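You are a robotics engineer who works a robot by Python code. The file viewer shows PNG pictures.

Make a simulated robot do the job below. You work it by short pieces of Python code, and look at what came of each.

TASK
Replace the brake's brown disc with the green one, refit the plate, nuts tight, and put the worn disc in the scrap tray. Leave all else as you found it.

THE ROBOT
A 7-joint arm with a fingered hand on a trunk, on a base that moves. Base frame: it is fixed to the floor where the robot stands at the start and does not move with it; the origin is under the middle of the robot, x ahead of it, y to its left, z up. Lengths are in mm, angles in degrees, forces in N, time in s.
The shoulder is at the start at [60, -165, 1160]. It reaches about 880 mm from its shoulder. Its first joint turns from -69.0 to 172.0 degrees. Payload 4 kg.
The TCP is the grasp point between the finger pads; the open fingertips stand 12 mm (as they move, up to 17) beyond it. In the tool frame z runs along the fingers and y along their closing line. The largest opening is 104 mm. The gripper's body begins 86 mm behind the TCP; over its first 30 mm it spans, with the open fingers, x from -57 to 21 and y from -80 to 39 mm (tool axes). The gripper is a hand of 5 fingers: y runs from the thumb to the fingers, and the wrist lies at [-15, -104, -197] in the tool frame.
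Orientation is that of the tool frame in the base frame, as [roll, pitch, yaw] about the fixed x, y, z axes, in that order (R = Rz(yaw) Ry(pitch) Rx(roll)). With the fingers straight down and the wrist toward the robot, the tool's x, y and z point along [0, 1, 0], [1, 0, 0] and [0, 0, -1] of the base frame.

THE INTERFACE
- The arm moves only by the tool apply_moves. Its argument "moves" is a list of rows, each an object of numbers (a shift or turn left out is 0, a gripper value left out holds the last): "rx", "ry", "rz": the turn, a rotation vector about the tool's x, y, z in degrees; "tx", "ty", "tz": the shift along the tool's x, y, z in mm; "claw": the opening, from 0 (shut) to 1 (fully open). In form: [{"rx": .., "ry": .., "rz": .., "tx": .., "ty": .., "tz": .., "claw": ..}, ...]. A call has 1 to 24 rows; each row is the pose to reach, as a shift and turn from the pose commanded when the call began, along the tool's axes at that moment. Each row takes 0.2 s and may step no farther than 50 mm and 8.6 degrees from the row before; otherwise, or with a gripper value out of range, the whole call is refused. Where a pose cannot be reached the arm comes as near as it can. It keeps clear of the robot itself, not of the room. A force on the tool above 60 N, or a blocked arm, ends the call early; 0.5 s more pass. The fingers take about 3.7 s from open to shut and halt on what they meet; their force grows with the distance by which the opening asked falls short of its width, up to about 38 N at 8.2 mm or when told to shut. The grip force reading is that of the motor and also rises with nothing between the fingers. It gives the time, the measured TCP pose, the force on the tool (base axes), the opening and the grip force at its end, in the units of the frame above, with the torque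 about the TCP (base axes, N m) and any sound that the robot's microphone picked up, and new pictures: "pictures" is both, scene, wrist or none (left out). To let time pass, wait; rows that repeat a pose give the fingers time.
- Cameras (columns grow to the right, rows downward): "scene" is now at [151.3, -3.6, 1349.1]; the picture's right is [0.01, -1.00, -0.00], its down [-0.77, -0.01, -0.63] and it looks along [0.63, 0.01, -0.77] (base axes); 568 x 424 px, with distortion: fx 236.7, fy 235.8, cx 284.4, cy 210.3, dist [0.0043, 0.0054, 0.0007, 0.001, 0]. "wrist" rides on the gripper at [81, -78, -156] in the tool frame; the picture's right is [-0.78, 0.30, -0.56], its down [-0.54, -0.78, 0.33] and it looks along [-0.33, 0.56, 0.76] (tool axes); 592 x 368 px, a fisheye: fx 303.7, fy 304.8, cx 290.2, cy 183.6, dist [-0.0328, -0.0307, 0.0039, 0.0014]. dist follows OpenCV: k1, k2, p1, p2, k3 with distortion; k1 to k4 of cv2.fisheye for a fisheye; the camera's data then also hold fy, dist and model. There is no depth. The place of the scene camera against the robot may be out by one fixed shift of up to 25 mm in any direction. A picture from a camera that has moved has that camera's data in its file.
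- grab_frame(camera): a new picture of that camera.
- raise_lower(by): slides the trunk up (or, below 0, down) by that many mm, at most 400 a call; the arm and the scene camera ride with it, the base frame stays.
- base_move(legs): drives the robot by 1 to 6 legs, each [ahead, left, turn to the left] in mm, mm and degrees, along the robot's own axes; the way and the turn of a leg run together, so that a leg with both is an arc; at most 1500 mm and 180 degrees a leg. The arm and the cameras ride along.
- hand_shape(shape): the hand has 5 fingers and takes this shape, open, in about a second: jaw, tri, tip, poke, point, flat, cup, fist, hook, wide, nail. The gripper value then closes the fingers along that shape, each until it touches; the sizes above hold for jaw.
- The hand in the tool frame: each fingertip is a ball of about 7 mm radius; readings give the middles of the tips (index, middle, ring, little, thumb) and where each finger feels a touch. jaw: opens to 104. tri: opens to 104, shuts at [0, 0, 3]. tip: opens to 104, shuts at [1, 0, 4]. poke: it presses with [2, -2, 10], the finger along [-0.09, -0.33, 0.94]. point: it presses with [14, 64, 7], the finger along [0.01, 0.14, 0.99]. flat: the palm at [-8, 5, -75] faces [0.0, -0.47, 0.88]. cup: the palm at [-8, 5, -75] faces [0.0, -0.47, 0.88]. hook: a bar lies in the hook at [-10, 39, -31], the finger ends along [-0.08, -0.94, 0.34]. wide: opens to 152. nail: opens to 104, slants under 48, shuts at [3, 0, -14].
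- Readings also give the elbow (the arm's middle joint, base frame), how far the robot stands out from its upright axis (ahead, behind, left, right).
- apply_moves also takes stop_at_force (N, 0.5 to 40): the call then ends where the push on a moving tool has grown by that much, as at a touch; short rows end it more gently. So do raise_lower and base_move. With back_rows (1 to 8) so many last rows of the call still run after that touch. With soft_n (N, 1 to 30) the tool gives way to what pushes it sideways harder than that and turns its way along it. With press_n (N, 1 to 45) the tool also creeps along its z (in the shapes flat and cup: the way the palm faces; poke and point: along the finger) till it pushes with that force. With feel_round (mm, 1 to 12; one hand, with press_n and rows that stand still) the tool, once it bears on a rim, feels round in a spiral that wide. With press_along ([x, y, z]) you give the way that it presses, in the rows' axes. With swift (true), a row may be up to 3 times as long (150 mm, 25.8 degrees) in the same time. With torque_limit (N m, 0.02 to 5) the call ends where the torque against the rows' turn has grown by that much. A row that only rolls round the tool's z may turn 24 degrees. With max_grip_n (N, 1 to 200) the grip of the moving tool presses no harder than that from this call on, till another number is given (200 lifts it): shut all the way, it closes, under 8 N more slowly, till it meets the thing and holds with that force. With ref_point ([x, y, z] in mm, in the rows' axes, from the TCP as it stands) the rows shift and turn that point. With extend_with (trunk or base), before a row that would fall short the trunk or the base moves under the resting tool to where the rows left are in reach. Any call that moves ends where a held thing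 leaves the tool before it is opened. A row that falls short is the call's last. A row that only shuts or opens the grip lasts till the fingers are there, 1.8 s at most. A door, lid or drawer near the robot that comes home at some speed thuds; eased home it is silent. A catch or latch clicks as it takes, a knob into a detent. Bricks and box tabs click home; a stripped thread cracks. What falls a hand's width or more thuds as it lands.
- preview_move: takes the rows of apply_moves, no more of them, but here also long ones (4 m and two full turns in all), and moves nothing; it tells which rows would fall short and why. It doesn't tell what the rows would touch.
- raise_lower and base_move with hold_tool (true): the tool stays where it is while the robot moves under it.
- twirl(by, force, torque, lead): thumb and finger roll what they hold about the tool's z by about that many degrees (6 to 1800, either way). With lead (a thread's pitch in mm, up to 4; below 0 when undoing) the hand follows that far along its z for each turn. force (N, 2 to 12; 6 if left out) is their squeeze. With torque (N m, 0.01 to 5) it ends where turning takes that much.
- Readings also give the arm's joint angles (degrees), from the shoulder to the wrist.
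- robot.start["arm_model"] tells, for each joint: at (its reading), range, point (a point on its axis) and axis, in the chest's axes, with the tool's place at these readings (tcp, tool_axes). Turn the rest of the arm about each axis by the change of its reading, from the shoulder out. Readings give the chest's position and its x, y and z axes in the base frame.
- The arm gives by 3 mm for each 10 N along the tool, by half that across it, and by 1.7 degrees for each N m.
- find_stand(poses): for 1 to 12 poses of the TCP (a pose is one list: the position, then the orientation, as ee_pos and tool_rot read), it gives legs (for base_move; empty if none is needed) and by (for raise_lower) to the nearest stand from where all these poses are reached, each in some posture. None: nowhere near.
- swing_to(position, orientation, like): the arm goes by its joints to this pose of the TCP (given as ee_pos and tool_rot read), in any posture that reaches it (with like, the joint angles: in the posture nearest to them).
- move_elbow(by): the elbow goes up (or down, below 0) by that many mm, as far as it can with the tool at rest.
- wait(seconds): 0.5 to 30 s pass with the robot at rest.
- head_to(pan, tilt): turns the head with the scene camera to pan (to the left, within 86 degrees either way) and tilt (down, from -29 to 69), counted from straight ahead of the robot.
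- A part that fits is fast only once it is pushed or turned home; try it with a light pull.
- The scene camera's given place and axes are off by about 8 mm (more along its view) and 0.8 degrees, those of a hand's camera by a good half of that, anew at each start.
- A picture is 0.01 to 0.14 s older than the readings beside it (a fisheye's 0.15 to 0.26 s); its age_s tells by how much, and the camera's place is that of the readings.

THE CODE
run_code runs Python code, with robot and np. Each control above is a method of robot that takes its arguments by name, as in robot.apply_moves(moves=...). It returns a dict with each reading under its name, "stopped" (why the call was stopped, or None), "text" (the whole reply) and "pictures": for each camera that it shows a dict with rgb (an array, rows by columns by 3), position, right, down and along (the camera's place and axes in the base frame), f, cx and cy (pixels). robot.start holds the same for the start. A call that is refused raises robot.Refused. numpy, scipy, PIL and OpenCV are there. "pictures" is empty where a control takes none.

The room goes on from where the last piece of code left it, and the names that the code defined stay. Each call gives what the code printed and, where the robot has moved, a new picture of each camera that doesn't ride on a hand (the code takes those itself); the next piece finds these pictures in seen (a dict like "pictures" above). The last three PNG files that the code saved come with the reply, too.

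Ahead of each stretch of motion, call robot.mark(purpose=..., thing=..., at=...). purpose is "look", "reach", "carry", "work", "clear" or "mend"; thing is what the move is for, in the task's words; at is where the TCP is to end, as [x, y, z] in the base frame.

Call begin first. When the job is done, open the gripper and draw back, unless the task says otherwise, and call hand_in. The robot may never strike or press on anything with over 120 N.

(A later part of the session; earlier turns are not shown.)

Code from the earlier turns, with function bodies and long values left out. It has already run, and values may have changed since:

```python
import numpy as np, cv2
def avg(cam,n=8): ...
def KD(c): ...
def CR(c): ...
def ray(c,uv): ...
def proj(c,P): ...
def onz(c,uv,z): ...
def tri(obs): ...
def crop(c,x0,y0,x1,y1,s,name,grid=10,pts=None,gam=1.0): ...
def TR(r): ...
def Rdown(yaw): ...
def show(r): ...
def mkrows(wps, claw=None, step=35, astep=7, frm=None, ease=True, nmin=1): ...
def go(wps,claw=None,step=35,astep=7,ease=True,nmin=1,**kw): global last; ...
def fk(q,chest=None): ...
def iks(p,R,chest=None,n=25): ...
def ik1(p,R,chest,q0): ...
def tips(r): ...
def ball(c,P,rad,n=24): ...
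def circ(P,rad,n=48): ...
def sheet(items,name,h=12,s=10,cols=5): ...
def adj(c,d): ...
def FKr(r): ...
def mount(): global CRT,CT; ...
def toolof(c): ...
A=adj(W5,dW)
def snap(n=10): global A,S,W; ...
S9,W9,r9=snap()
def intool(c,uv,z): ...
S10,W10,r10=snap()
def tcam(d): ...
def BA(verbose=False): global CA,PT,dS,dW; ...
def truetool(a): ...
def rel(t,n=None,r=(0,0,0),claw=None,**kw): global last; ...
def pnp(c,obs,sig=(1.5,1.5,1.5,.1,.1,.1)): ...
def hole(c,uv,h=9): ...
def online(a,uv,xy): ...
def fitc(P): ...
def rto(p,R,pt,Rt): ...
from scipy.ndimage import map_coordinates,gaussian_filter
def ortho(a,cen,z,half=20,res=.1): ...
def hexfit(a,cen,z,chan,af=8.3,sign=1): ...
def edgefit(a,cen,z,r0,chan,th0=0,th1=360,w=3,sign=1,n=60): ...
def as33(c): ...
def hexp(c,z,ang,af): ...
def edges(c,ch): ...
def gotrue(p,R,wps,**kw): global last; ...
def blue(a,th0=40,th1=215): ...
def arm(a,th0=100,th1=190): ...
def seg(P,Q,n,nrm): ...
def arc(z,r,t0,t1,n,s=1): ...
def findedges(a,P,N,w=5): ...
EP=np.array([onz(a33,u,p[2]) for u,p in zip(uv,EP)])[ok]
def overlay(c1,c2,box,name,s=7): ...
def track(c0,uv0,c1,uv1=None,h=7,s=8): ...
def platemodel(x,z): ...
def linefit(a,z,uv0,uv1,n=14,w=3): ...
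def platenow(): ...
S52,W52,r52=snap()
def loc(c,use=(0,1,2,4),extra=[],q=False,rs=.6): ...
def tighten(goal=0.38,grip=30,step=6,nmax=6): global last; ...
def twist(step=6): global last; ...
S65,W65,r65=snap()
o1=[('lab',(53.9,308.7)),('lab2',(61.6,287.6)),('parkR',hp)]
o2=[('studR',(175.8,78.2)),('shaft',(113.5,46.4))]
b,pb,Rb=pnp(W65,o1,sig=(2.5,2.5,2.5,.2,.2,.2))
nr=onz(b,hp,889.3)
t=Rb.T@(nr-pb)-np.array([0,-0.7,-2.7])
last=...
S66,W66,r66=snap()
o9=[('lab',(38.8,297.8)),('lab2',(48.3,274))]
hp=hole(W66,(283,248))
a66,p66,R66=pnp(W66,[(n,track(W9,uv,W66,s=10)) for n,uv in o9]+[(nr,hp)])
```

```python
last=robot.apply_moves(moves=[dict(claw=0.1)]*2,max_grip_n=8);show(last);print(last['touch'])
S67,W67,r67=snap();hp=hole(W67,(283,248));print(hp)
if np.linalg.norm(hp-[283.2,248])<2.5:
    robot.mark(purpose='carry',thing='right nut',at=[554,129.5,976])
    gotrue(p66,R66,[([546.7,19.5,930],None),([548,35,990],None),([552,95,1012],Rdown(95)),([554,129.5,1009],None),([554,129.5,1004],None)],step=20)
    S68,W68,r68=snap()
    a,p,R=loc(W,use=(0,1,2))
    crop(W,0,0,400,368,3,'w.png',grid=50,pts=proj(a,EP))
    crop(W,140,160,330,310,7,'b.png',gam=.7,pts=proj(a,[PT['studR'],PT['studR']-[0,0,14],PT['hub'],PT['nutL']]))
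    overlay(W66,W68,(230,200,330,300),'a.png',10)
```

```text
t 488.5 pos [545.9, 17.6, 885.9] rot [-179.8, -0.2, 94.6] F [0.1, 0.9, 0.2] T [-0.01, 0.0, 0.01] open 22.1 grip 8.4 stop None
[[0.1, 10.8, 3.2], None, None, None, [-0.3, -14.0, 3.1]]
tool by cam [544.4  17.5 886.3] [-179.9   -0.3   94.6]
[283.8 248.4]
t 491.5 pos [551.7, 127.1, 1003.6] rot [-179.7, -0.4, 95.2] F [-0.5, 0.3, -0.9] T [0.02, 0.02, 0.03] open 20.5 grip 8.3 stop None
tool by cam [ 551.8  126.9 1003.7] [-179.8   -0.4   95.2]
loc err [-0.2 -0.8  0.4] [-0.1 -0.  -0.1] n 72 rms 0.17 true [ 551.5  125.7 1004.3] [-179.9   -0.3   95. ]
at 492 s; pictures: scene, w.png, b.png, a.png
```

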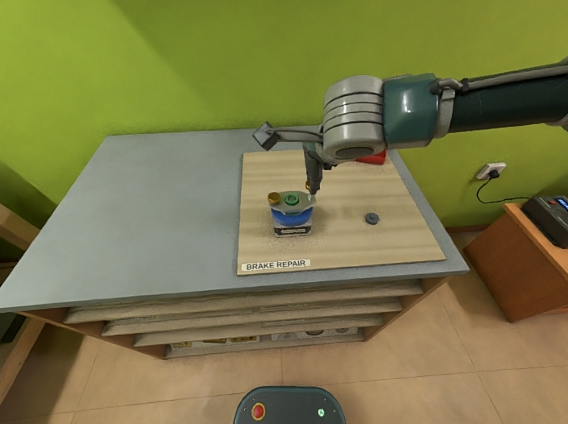

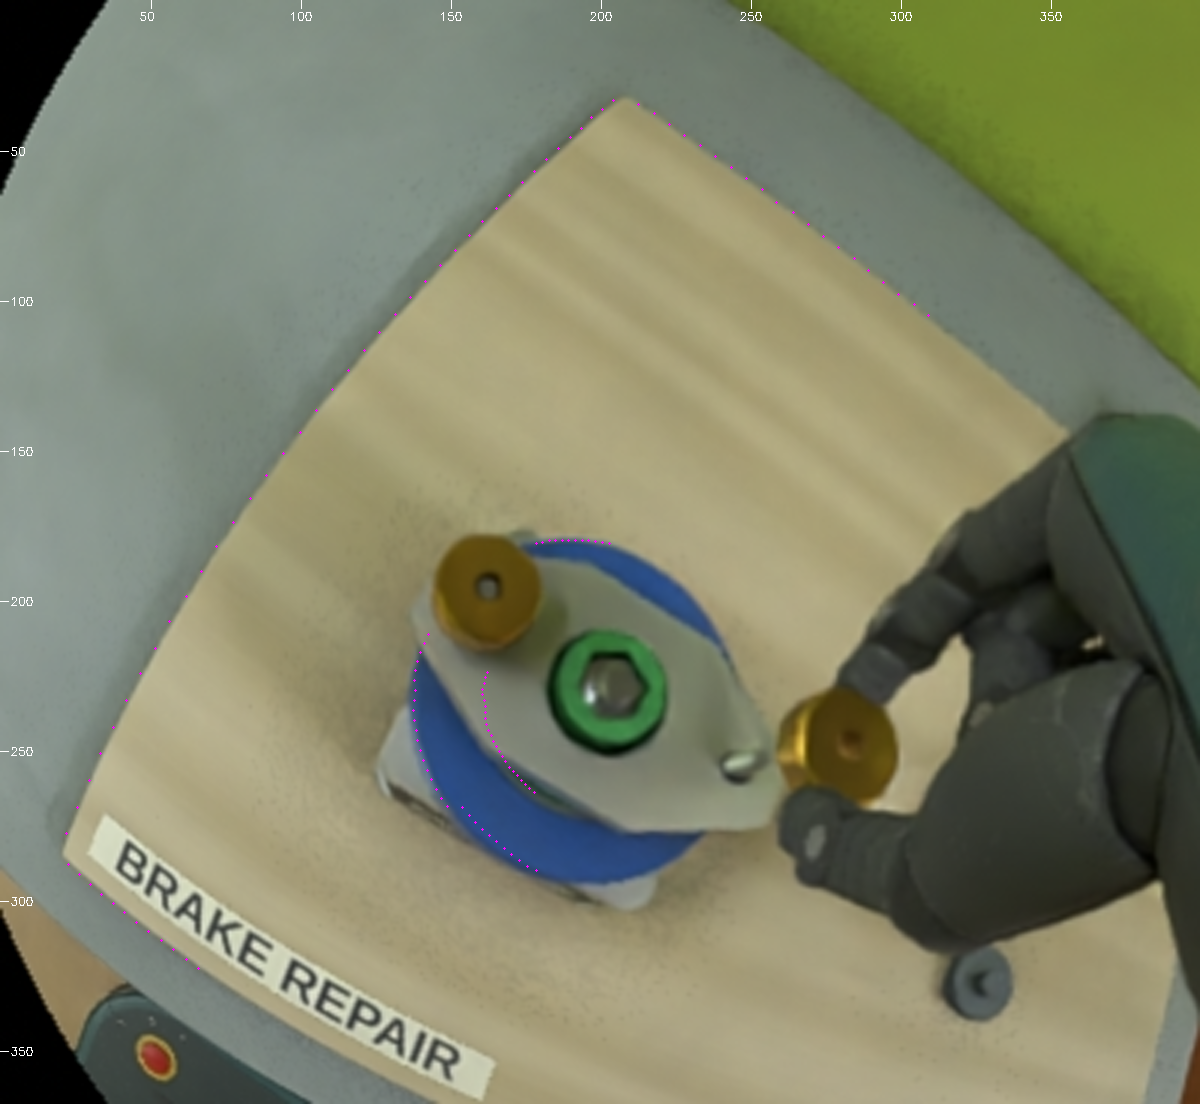

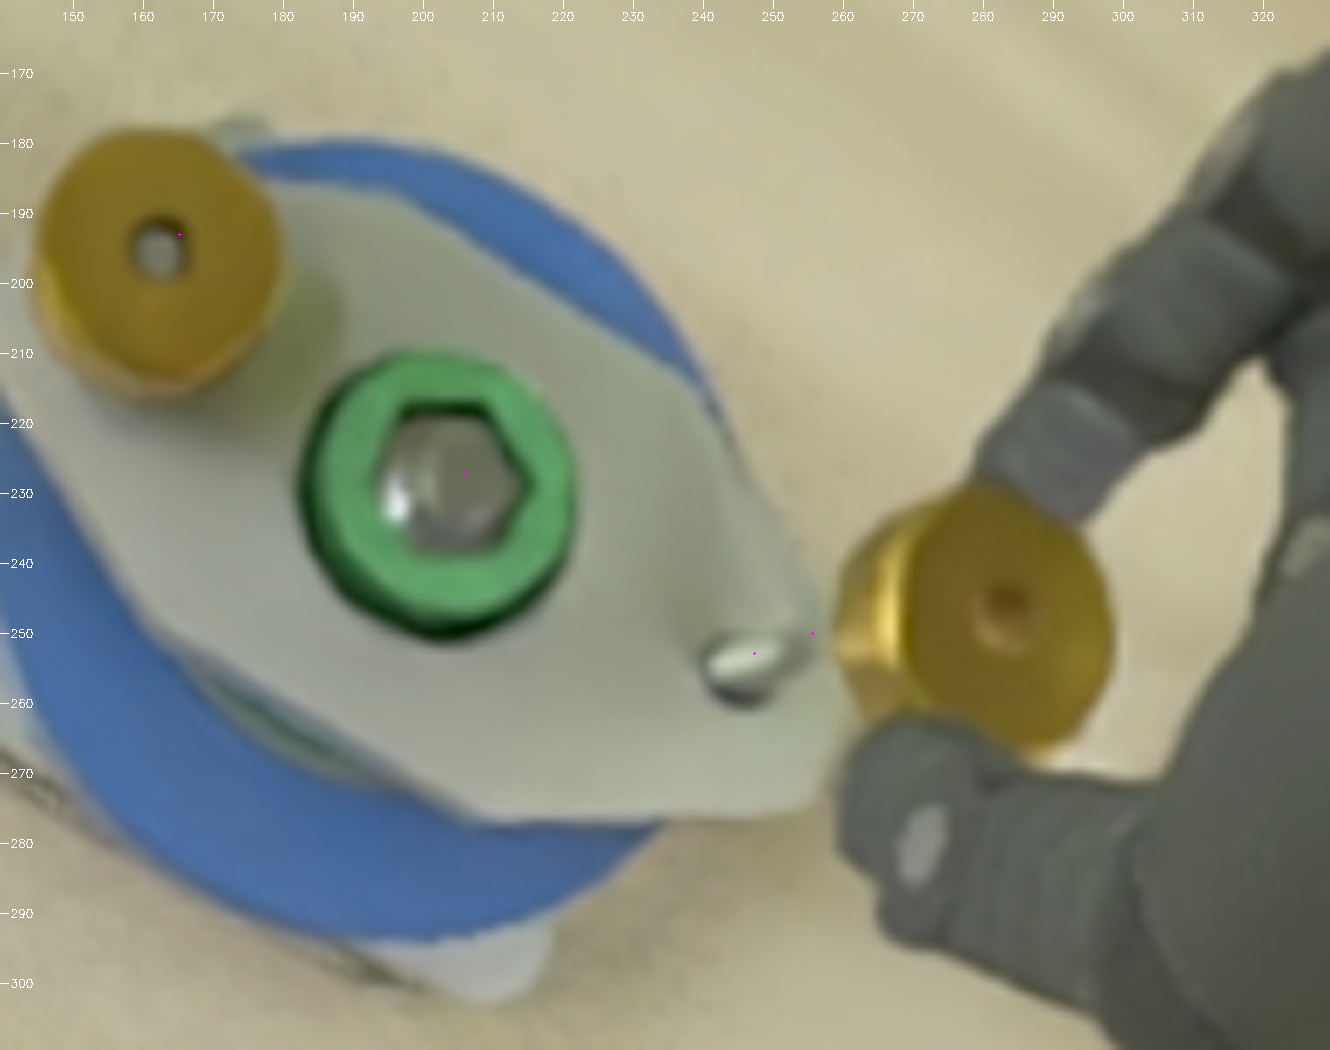

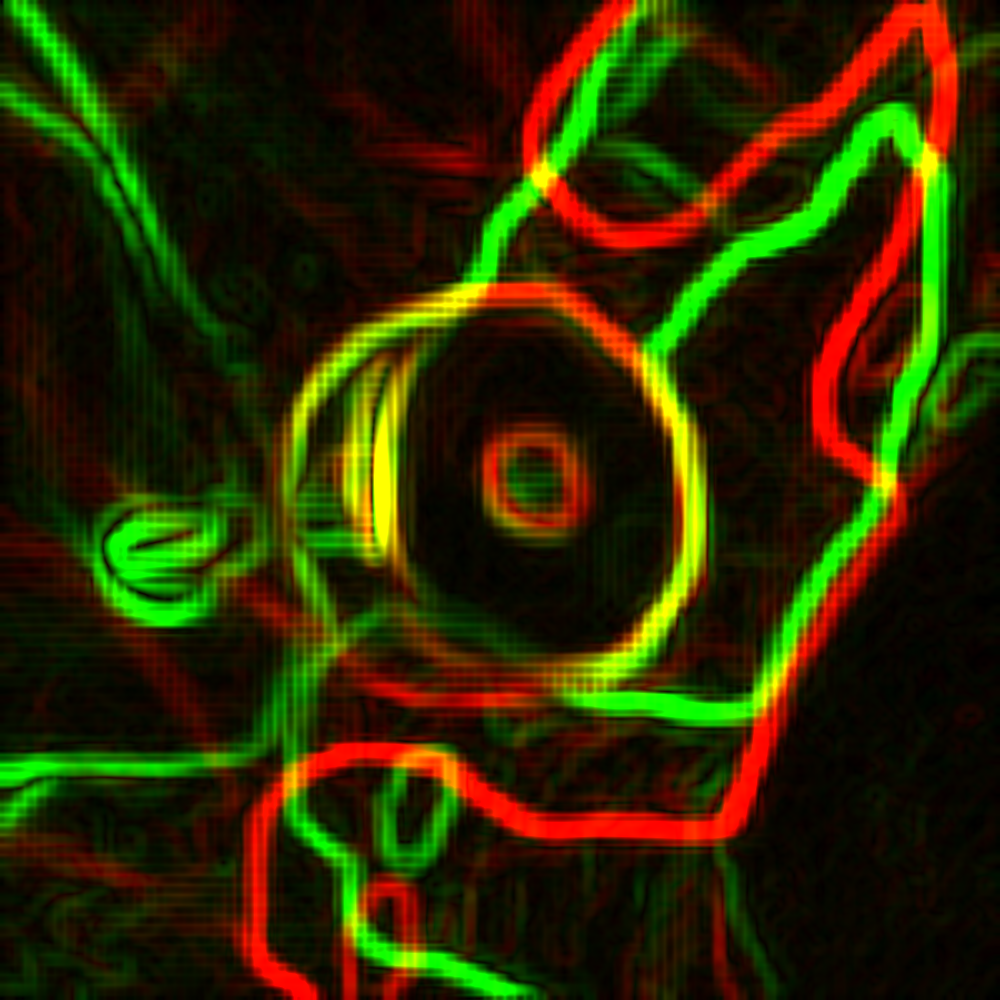

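```python
a68=a
sr=onz(a,(253,251.7),969.4);hx,_=hexfit(a,onz(a,(203.9,228.2),959.3),959.3,[-1,1,0]);PT['hubN']=np.array([hx[0],hx[1],959.3]);PT['nutLN']=onz(a,hole(W68,(162.4,195)),972)
print(sr,onz(a,(245,255.2),955.5),PT['hubN'],PT['nutLN'],2*PT['hubN']-PT['nutLN'])
nt=intool(W68,(283.1,247.8),-2.5);nax=R66.T@[0,0,-1.];nb=nt+16.6*nax;print(nt,nb,p+R@nb)
d=sr+[0,0,4]-(p+R@nb);print(d)
def loc2(c):
    a,p,R=loc(c,use=(0,1,2),q=True);hx,_=hexfit(a,PT['hubN'],959.3,[-1,1,0])
    return loc(c,use=(0,1,2),extra=[('hubN',proj(a,[hx[0],hx[1],959.3])),('nutLN',hole(c,proj(a,PT['nutLN'])))]*2)
rel(R.T@d,n=4,stop_at_force=2.2)
S69,W69,r69=snap();a,p,R=loc2(W);print(p+R@nb)
crop(W,200,190,330,310,9,'b.png',gam=.7,pts=proj(a,[sr,sr-[0,0,14]]))
```

```text
[552.2 129.5 969.4] [551.8 129.1 955.5] [549.2 168.1 959.3] [545.3 206.5 972. ] [553.2 129.7 946.6]
[ 0.1 -1.2 -2.5] [ 0.  -1.2 14.1] [550.3 125.7 990.2]
[  1.9   3.7 -16.8]
t 492.8 pos [554.6, 131.2, 987.8] rot [179.7, 0.2, 95.2] F [0.1, 0.3, -1.0] T [0.02, -0.01, -0.02] open 20.5 grip 8.1 stop None
tool by cam [553.9 130.4 988.1] [179.8   0.1  95.1]
loc err [-0.1  1.5 -2.5] [-0.  -0.1  0. ] n 72 rms 0.18 true [554.  131.8 985.8] [179.7   0.2  95.1]
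[552.9 131.7 971.7]
at 493 s; pictures: scene, b.png
```

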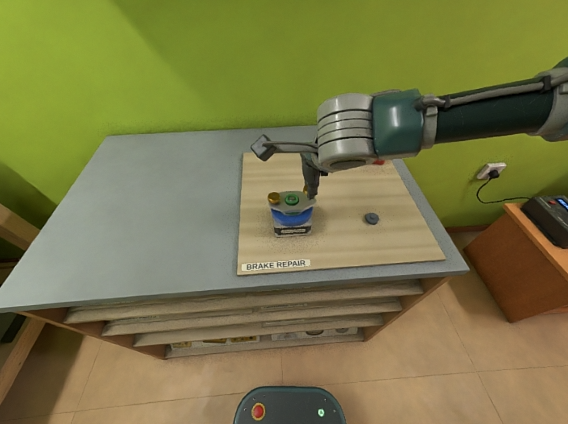

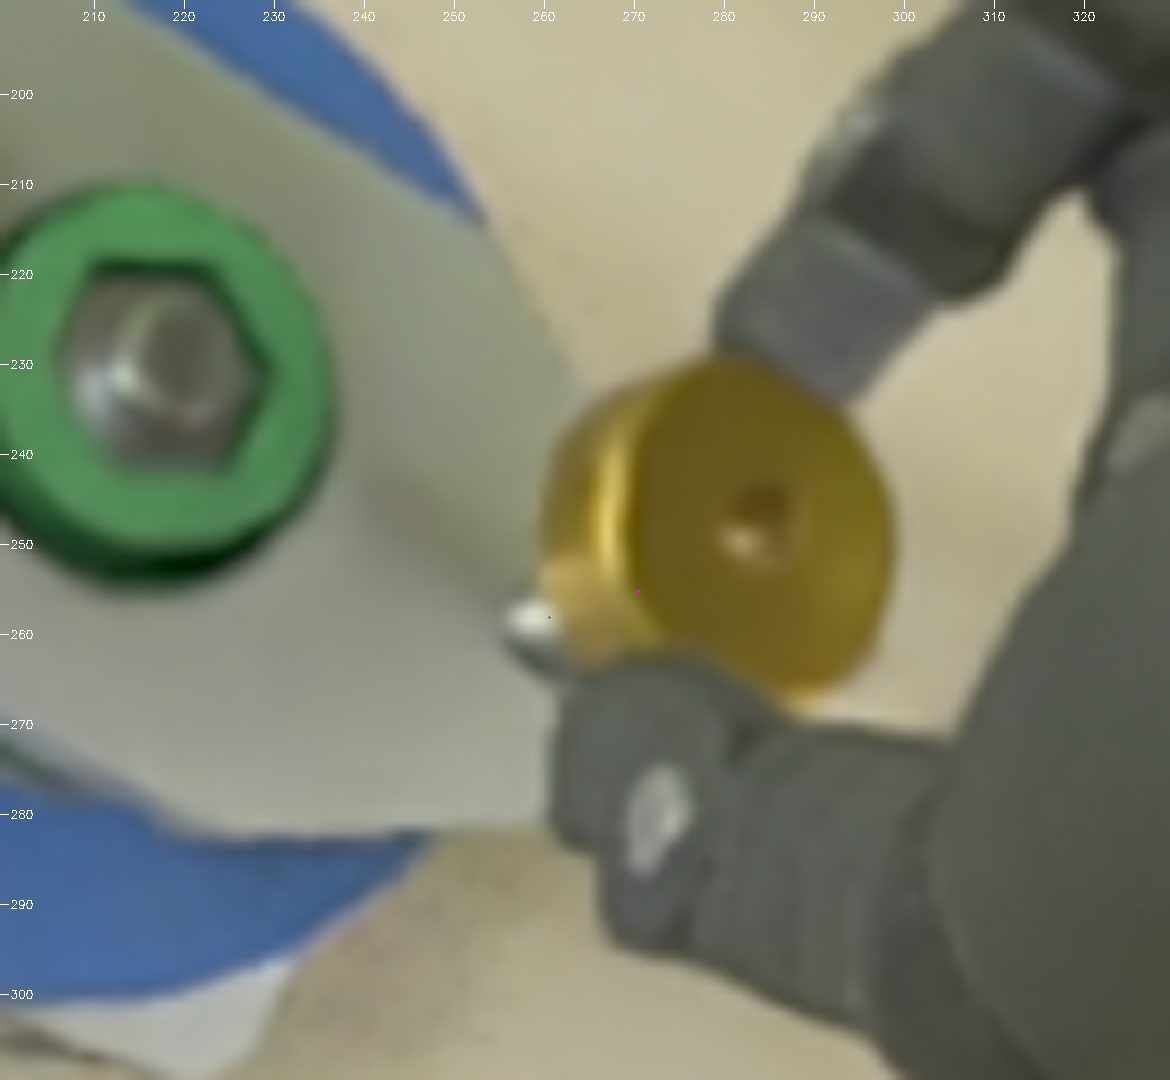

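```python
def nutpix(c):
    g=c['rgb'].astype(float);y=(g[...,0]-g[...,2])/(g.sum(-1)+20);o=[]
    for v in range(244,254):
        xs=np.arange(252,306,.1);f=gaussian_filter(map_coordinates(y,[xs*0+v,xs],order=1),5);d=np.gradient(f);o.append((xs[:130][d[:130].argmax()],xs[380:][d[380:].argmin()]))
    return np.mean(o,0)
print([nutpix(c) for c in (W66,W67,W68,W69)])
rel(R.T@np.array([-0.5,-1.3,0]),n=2)
S70,W70,r70=snap();a,p,R=loc2(W);print(p+R@nb,nutpix(W))
crop(W,200,190,330,310,9,'b.png',gam=.7,pts=proj(a,[sr,sr-[0,0,14]]))
```

```text
[array([258.6, 297.6]), array([259.7, 298.4]), array([258.8, 298. ]), array([259.8, 298.4])]
t 493.5 pos [552.8, 130.4, 986.6] rot [179.7, 0.2, 95.2] F [0.5, -0.4, -0.5] T [0.0, -0.01, 0.01] open 20.5 grip 7.7 stop None
tool by cam [553.5 130.1 986.4] [179.7   0.1  95.2]
loc err [ 0.6  2.  -1.5] [-0.1 -0.1 -0.1] n 72 rms 0.17 true [554.1 131.8 985.1] [179.7   0.2  95.1]
[553.  131.7 970.9] [259.8 298.4]
at 493 s; pictures: scene, b.png
```

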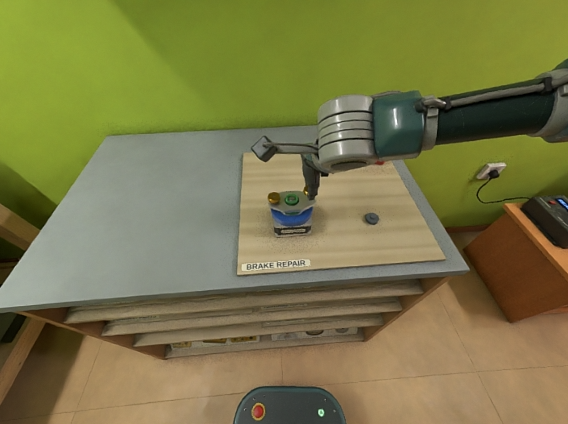

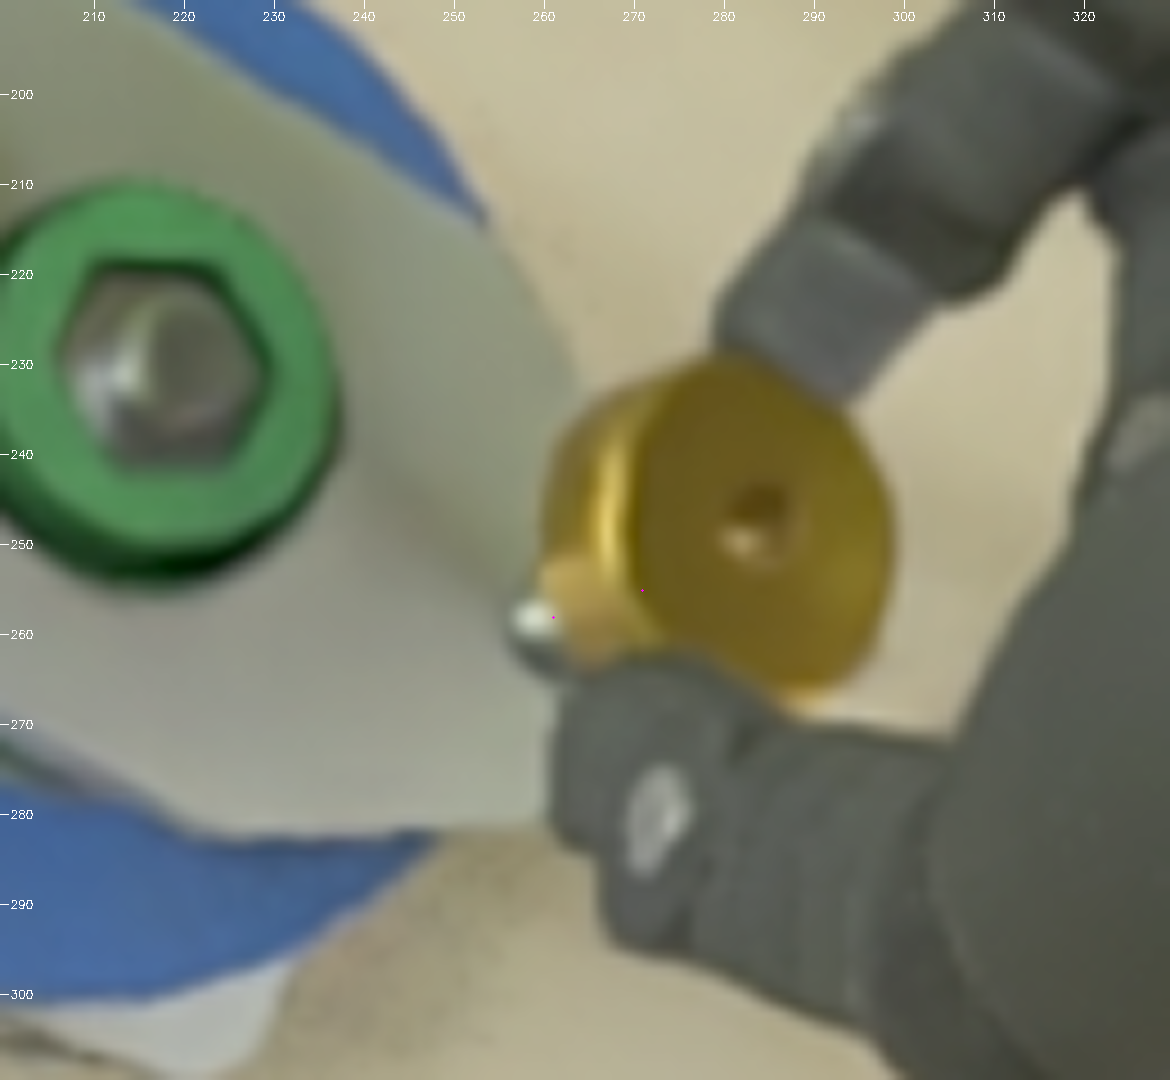

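```python
nt=intool(W68,(283.7,248.2),-2.5);nb=nt+16.6*nax
rel(R.T@np.array([-0.5,-1.3,0]),n=2)
S71,W71,r71=snap();a,p,R=loc2(W);print(p+R@nb,nutpix(W),sr)
crop(W,200,190,330,310,9,'b.png',gam=.7,pts=proj(a,[sr,sr-[0,0,14]]))
```

```text
t 493.9 pos [554.2, 129.4, 986.2] rot [179.8, 0.1, 95.1] F [0.2, 0.7, -0.6] T [0.03, 0.02, 0.04] open 20.5 grip 8.0 stop None
tool by cam [553.3 128.7 987.4] [179.8   0.1  95.1]
loc err [-0.1  1.9 -3.1] [-0.1 -0.1 -0. ] n 72 rms 0.17 true [553.5 130.4 984.5] [179.7   0.2  95.1]
[552.4 129.8 970.4] [259.6 298.4] [552.2 129.5 969.4]
at 494 s; pictures: scene, b.png
```

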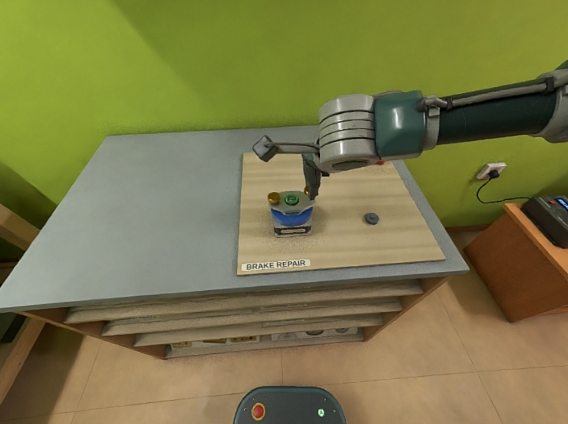

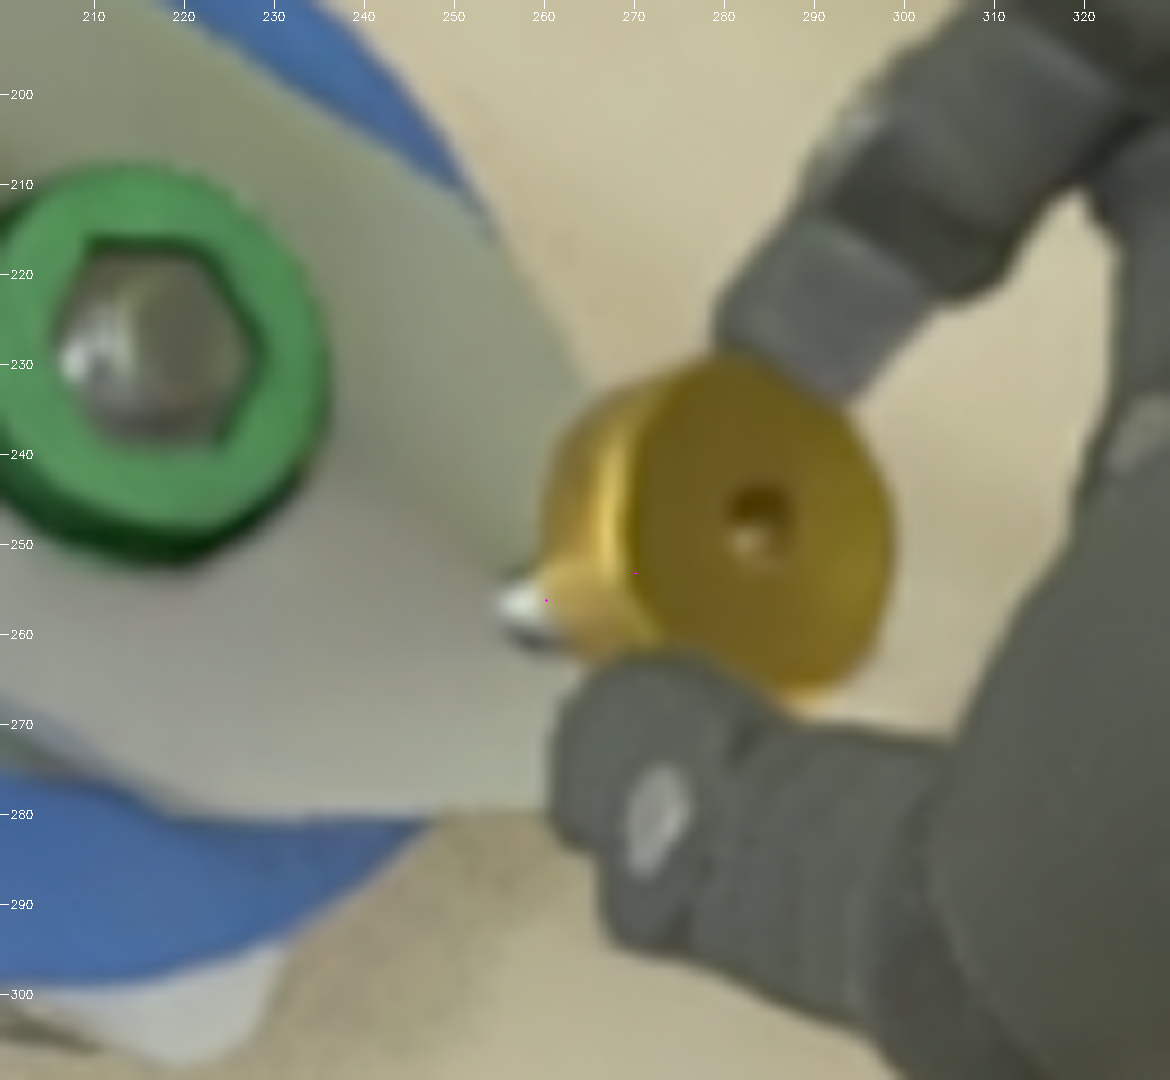

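```python
last=robot.apply_moves(moves=[dict(tz=z) for z in (1,2,3,4,5,6.5,8,9,10,11,12,13,14,15,16)],stop_at_force=2.5);print(last['text'])
S72,W72,r72=snap();a,p,R=loc2(W);print(p+R@nb,nutpix(W))
crop(W,200,190,330,310,9,'b.png',gam=.7,pts=proj(a,[sr,sr-[0,0,14],sr+[0,0,8]]))
```

```text
time_s: 497.4
ee_pos: [552.7, 128.7, 973.6]
tool_rot: [179.8, 0.1, 95.1]
contact_force: [-0.8, 0.4, -0.3]
wrist_torque: [0.02, 0.02, -0.01]
opening: 21.3
grasp_force: 8.2
shape: tip
fingertips: [[-0.1, 16.1, 3.6], [-8.0, -1.7, -58.8], [-25.7, -5.5, -65.3], [-36.9, -5.9, -70.3], [0.7, -18.9, 3.6]]
touch: [[1.1, 10.8, 4.8], -, -, -, [-0.1, -13.7, 2.6]]
joint angles: [114.1, 37.4, -115.4, 122.3, 61.4, -65.8, 88.4]
elbow: [367.7, -185.5, 1268.8]
joints allow a turn about the tool's z of: [110.0, -230.0]
trunk travel left (down, up): [-657.0, 253.0]
robot x, y, heading: [49.1, 172.5, -0.3]
stands out: [548.0, 240.0, 240.0, 434.0]
chest position: [51.5, 168.7, 1162.4]
chest axes: [[1.0, -0.0023, -0.0024], [0.0023, 1.0, 0.0021], [0.0024, -0.0022, 1.0]]
head pan, tilt: [0.8, 50.5]
stopped in row 15: the force on the tool changed by as much as was asked; the commanded pose now lies on the row's line, as far along as the tool got
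tool by cam [553.2 128.7 973.1] [179.8   0.1  95.1]
loc err [ 0.3  0.6 -0.8] [-0. -0.  0.] n 72 rms 0.16 true [553.7 129.3 972.4] [179.8   0.1  95.1]
[552.5 128.7 958.3] [258.1 298.1]
at 497 s; pictures: scene, b.png
```

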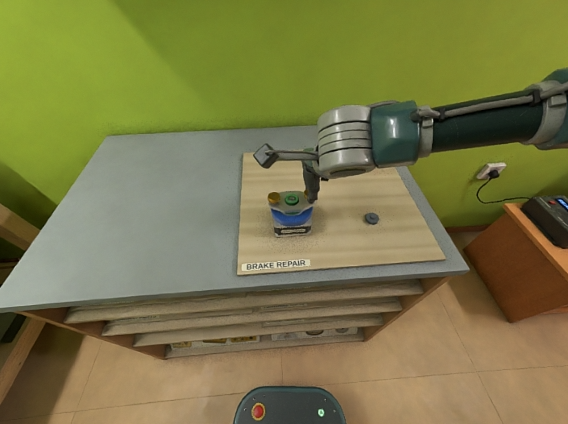

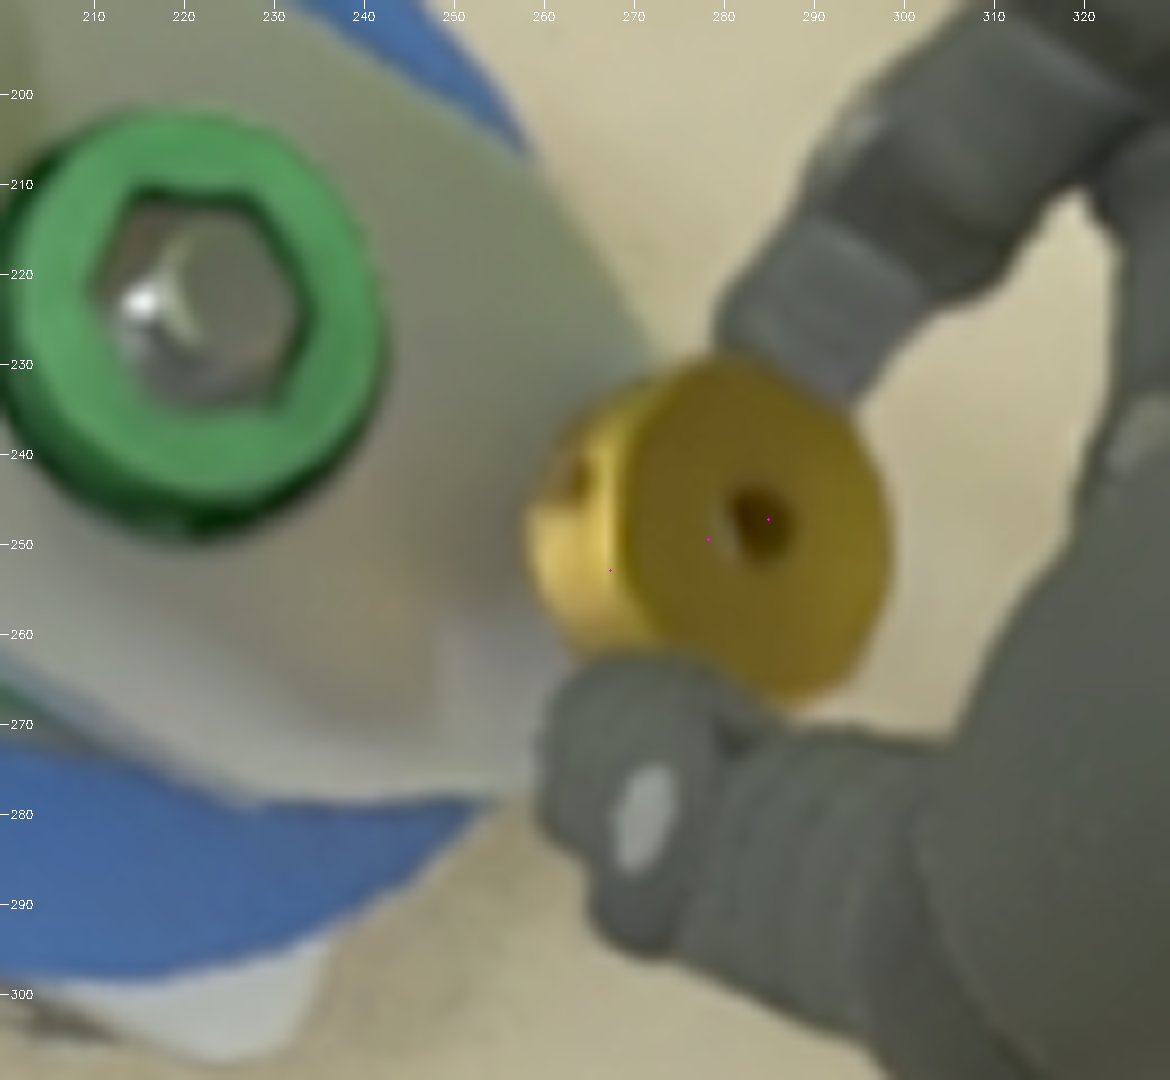

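```python
robot.mark(purpose='work',thing='right nut',at=[553,129.5,969])
last=robot.twirl(by=1800,force=7,torque=0.12,lead=1.1);print(last['text'])
S73,W73,r73=snap();a,p,R=loc(W,use=(0,1,2));hp=hole(W,(284,248));print(hp,online(a,hp,sr),R.T@(sr+[0,0,2.5]-p))
crop(W,200,190,330,310,9,'b.png',gam=.7,pts=[(283.2,248)])
```

```text
time_s: 568.5
ee_pos: [552.9, 128.8, 968.5]
tool_rot: [-179.8, -0.5, 42.8]
contact_force: [-0.3, 0.1, -0.7]
mean force: [-0.05, 0.1, 0.15]
wrist_torque: [0.04, 0.0, -0.01]
opening: 31.4
grasp_force: 0.1
shape: tip
fingertips: [[1.0, 23.3, 4.5], [-8.9, -3.4, -49.2], [-25.4, -6.4, -57.5], [-37.8, -6.7, -65.4], [0.2, -23.5, 3.1]]
joint angles: [108.3, 22.5, -109.2, 111.2, 74.5, -98.2, 133.6]
elbow: [418.9, -107.5, 1255.5]
trunk travel left (down, up): [-657.0, 253.0]
robot x, y, heading: [49.1, 172.5, -0.3]
stands out: [546.0, 240.0, 240.0, 347.0]
chest position: [52.7, 169.2, 1162.4]
chest axes: [[1.0, -0.0023, -0.0028], [0.0023, 1.0, 0.0016], [0.0028, -0.0016, 1.0]]
head pan, tilt: [0.8, 50.5]
fingers rolled: 1154.0
strokes: 30
stopped: the twist at the wrist rose to the torque asked for
tool by cam [553.4 128.8 968.5] [-179.8   -0.4   42.7]
loc err [ 0.1 -1.1 -0.1] [ 0.3 -0.2 -0. ] n 50 rms 0.2 true [553.9 128.7 967.7] [-179.6   -0.8   42.7]
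[284.1 249.4] [551.9 129.5 970.4] [-0.7 -1.7 -4.2]
at 569 s; pictures: scene, b.png
```

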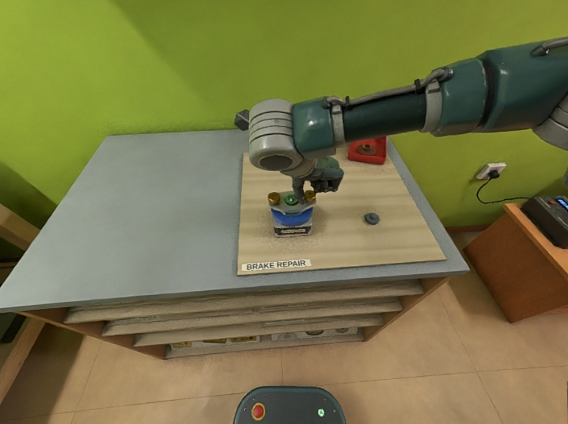

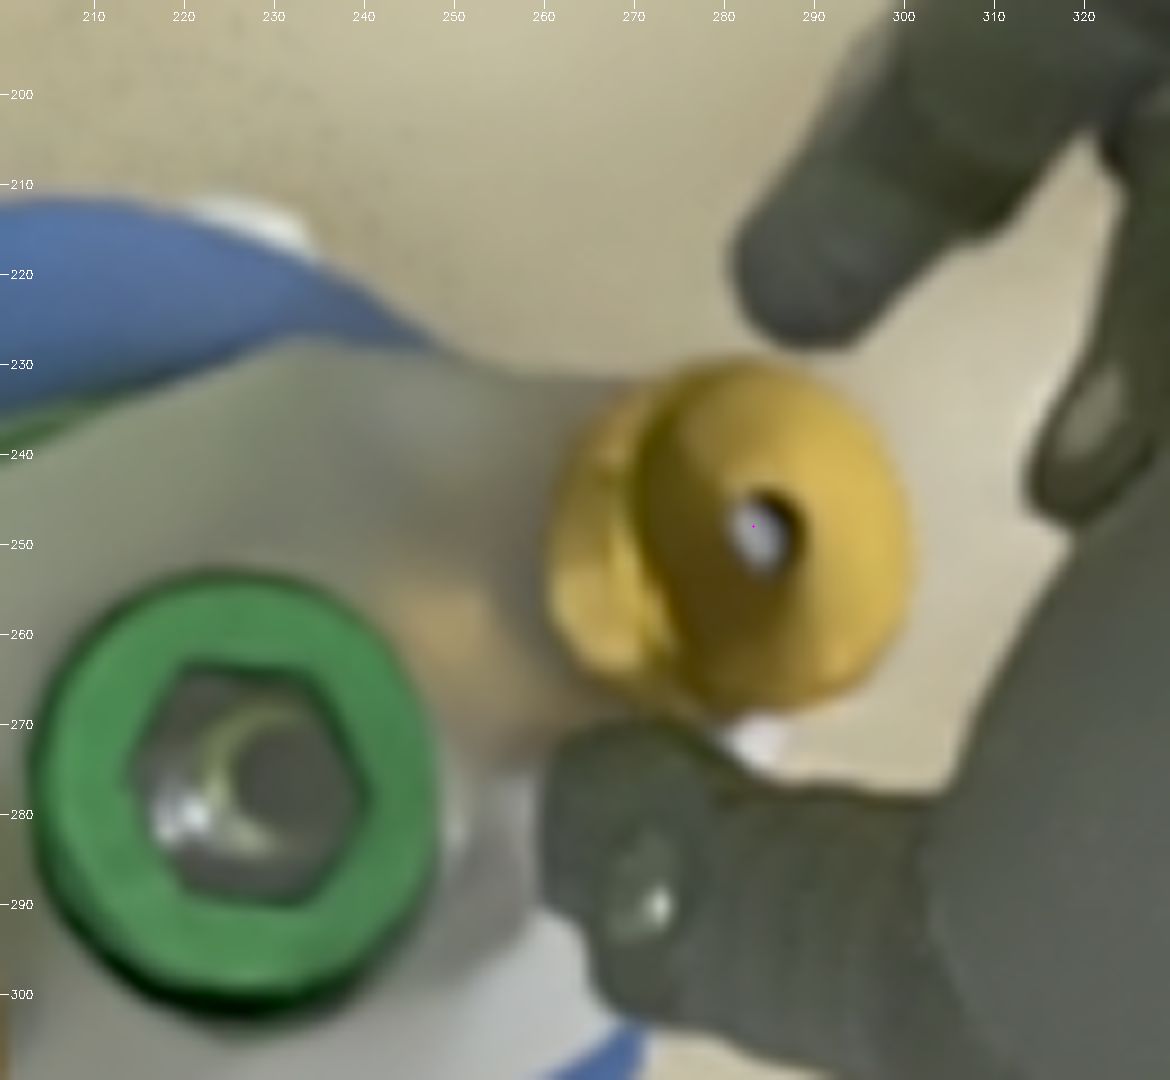

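```python
last=robot.apply_moves(moves=[dict(rz=-a,tx=-0.5,ty=-0.5) for a in (8,24,44,64,80,88)]);show(last)
S74,W74,r74=snap();a,p,R=loc(W,use=(0,1,2));hp=hole(W,(284,248));print(hp,online(a,hp,sr),R.T@(sr+[0,0,2.5]-p))
crop(W,200,190,330,310,9,'b.png',gam=.7,pts=[(283.2,248)])
```

```text
t 570.2 pos [552.8, 129.3, 967.8] rot [179.5, 0.3, 130.9] F [0.5, 0.2, 0.8] T [0.01, -0.03, -0.01] open 31.5 grip 0.0 stop None
tool by cam [552.5 129.8 970.6] [179.6   0.3 130.9]
loc err [2.2 2.1 0.6] [-0.2  0.2 -1.2] n 72 rms 0.39 true [553.8 129.1 970.8] [179.9   0.3 129.7]
[283.  246.2] [552.2 129.5 974.7] [ 1.3 -1.  -1.1]
at 570 s; pictures: scene, b.png
```

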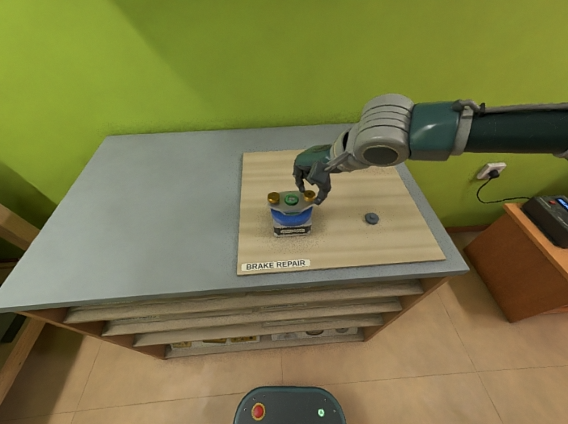

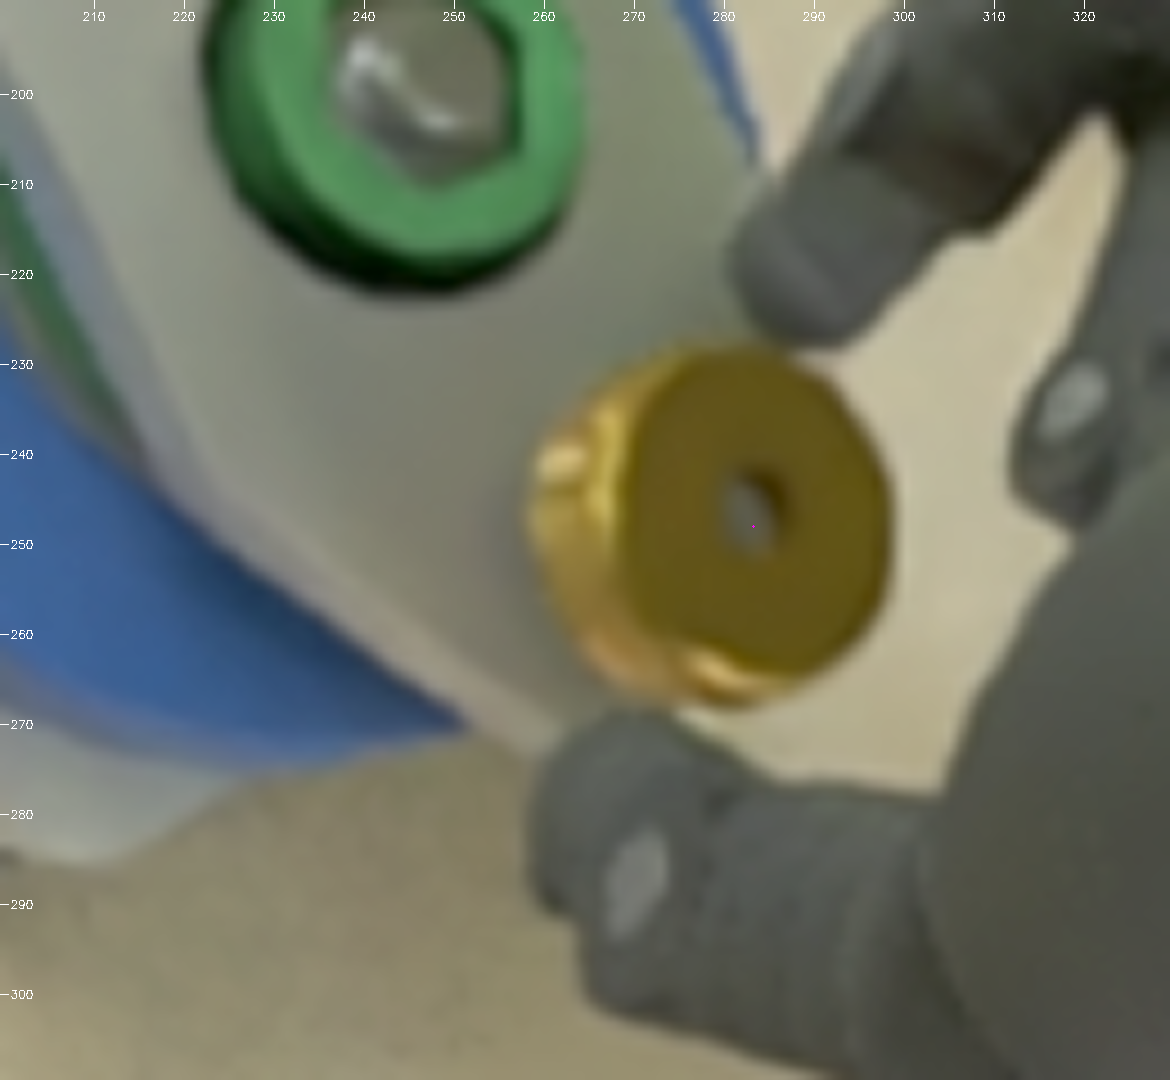

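```python
snap()
print(last['text'])
from PIL import Image
Image.fromarray(W['rgb']).resize((1184,736)).save('w.png')
```

```text
tool by cam [552.5 129.7 970.6] [179.6   0.3 130.9]
time_s: 570.2
ee_pos: [552.8, 129.3, 967.8]
tool_rot: [179.5, 0.3, 130.9]
contact_force: [0.5, 0.2, 0.8]
wrist_torque: [0.01, -0.03, -0.01]
opening: 31.5
grasp_force: 0.0
shape: tip
fingertips: [[1.0, 23.3, 4.5], [-8.3, -3.8, -46.8], [-25.0, -6.9, -55.0], [-36.2, -7.5, -62.3], [0.2, -23.5, 3.1]]
joint angles: [111.0, 46.4, -114.3, 118.4, 75.0, -44.0, 39.2]
elbow: [344.4, -227.1, 1241.5]
joints allow a turn about the tool's z of: [140.0, -190.0]
trunk travel left (down, up): [-657.0, 253.0]
robot x, y, heading: [49.1, 172.5, -0.3]
stands out: [561.0, 240.0, 240.0, 475.0]
chest position: [52.2, 168.2, 1163.5]
chest axes: [[1.0, -0.0022, -0.0025], [0.0022, 1.0, 0.0025], [0.0025, -0.0025, 1.0]]
head pan, tilt: [0.8, 50.5]
at 570 s; pictures: w.png
```

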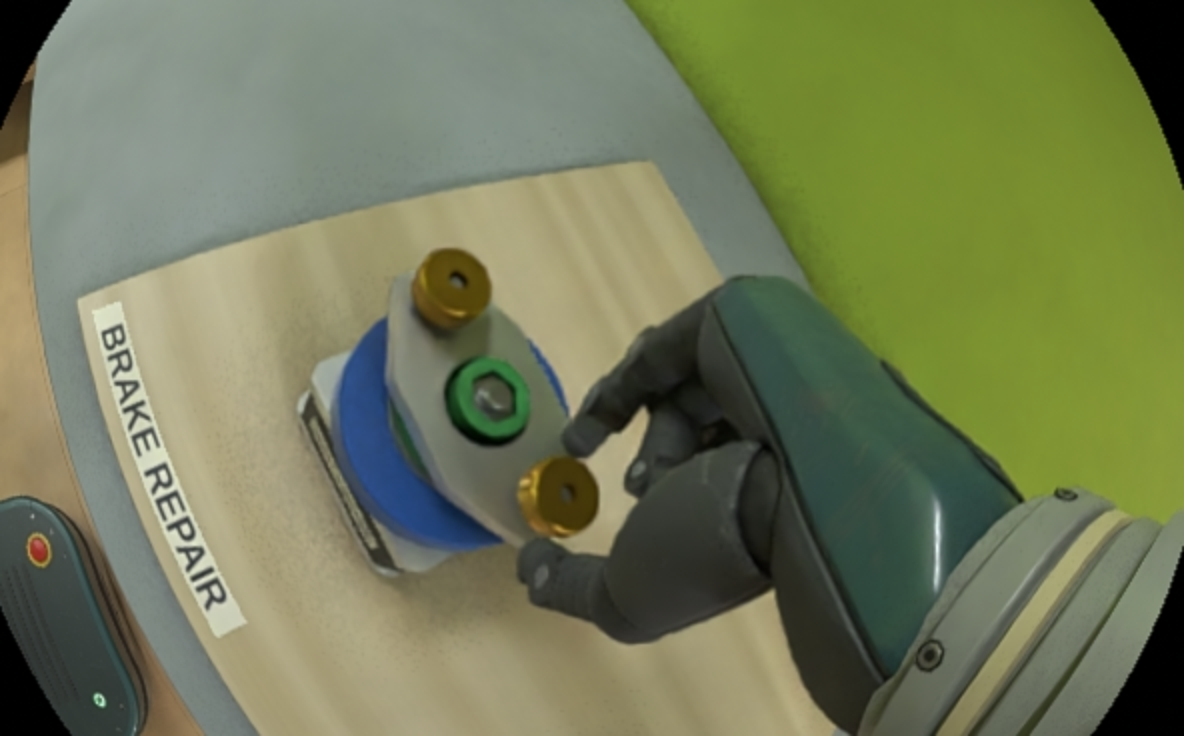

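```python
robot.mark(purpose='work',thing='right nut',at=[552.5,129.5,967])
rel([0.3,0.3,1.5],stop_at_force=4)
snap()
print(hole(W,(283,247)))
crop(W,220,180,360,310,6,'w.png')
```

```text
t 570.8 pos [552.6, 129.3, 968.0] rot [179.5, 0.2, 130.6] F [0.4, -0.4, 0.3] T [0.05, 0.0, -0.01] open 31.5 grip 0.1 stop None
tool by cam [552.9 129.1 969. ] [179.6   0.2 130.7]
[283.7 245.9]
at 571 s; pictures: scene, w.png
```

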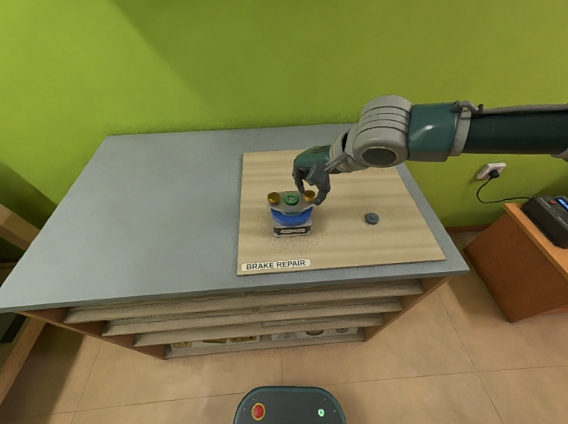

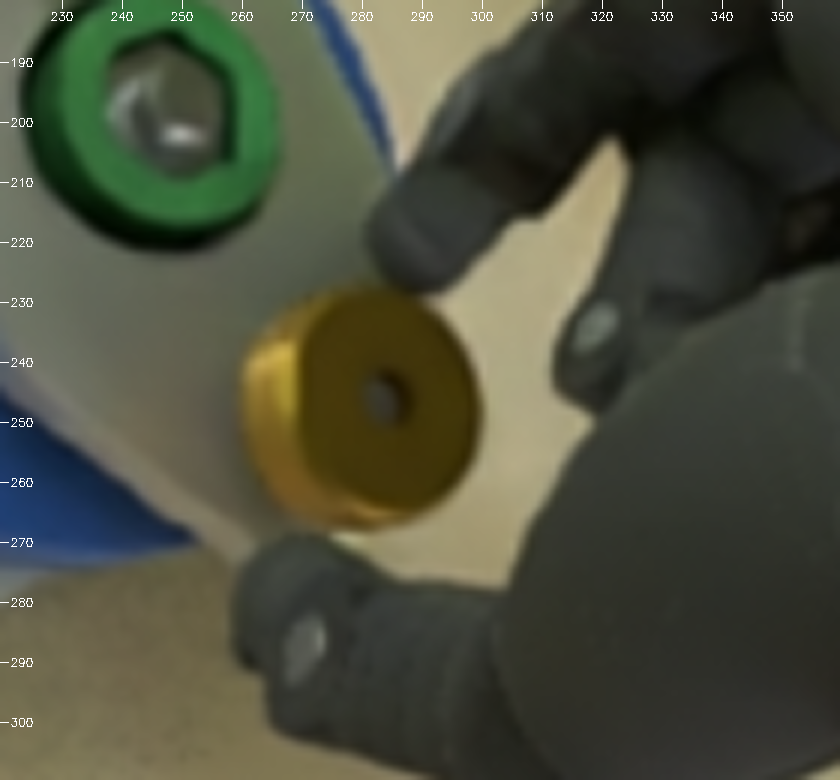

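```python
rel([0,1.3,0.6],stop_at_force=4)
snap();print(hole(W,(283,247)))
tighten(goal=0.33,grip=30,step=6,nmax=10)
snap()
crop(W,220,180,360,310,6,'w.png')
```

```text
t 571.3 pos [553.5, 129.9, 966.5] rot [179.5, 0.3, 130.6] F [-0.3, 0.1, 0.2] T [0.0, 0.03, 0.01] open 31.5 grip 0.0 stop None
tool by cam [552.4 130.6 968.1] [179.5   0.1 130.7]
[285.1 247.2]
t 572.6 pos [552.8, 128.9, 966.9] rot [179.6, 0.2, 130.7] F [-2.7, -0.6, 0.1] T [-0.02, 0.02, 0.02] open 20.1 grip 30.4 stop None
[1.4, 15.4, 3.2] [-2.2, -17.7, 3.1]
6 T 0.05 F [-3.4, -3.5, 0.4] grip 30.1 [1.4, 15.4, 3.2] [-2.2, -17.7, 3.1] [[1.1, 12.3, 3.0], None, None, None, [-1.1, -14.3, 3.4]] None
12 T 0.08 F [-1.9, -3.6, 0.7] grip 29.7 [1.4, 15.4, 3.2] [-4.3, -17.5, 2.4] [[1.3, 11.3, 3.3], None, None, None, [-2.1, -13.8, 2.5]] None
18 T 0.16 F [-2.0, -2.7, 0.0] grip 29.9 [2.3, 15.0, 2.9] [-2.1, -17.3, 2.5] [[2.0, 10.7, 2.8], None, None, None, [-2.1, -14.2, 3.3]] None
24 T 0.17 F [-1.2, -2.8, 0.0] grip 30.4 [2.3, 15.0, 2.9] [-2.3, -17.1, 1.8] [[1.4, 12.1, 2.9], None, None, None, [-2.6, -12.9, 2.4]] None
30 T 0.27 F [-2.7, -1.8, -0.4] grip 29.8 [2.3, 15.0, 2.9] [-1.6, -17.9, 1.9] [[1.4, 11.7, 3.4], None, None, None, [-0.5, -13.1, 1.9]] None
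36 T 0.27 F [-3.3, -3.3, -0.3] grip 29.8 [2.3, 15.0, 2.9] [0.4, -17.8, 2.6] [[0.9, 11.4, 3.1], None, None, None, [-0.4, -13.9, 2.9]] None
42 T 0.37 F [-3.1, -2.4, 0.5] grip 29.7 [0.0, 14.9, 2.8] [0.4, -17.8, 2.6] [[-0.4, 11.1, 3.5], None, None, None, [1.3, -14.1, 3.2]] None
tool by cam [553.5 131.3 968. ] [179.7  -0.6  89.4]
at 578 s; pictures: scene, w.png
```

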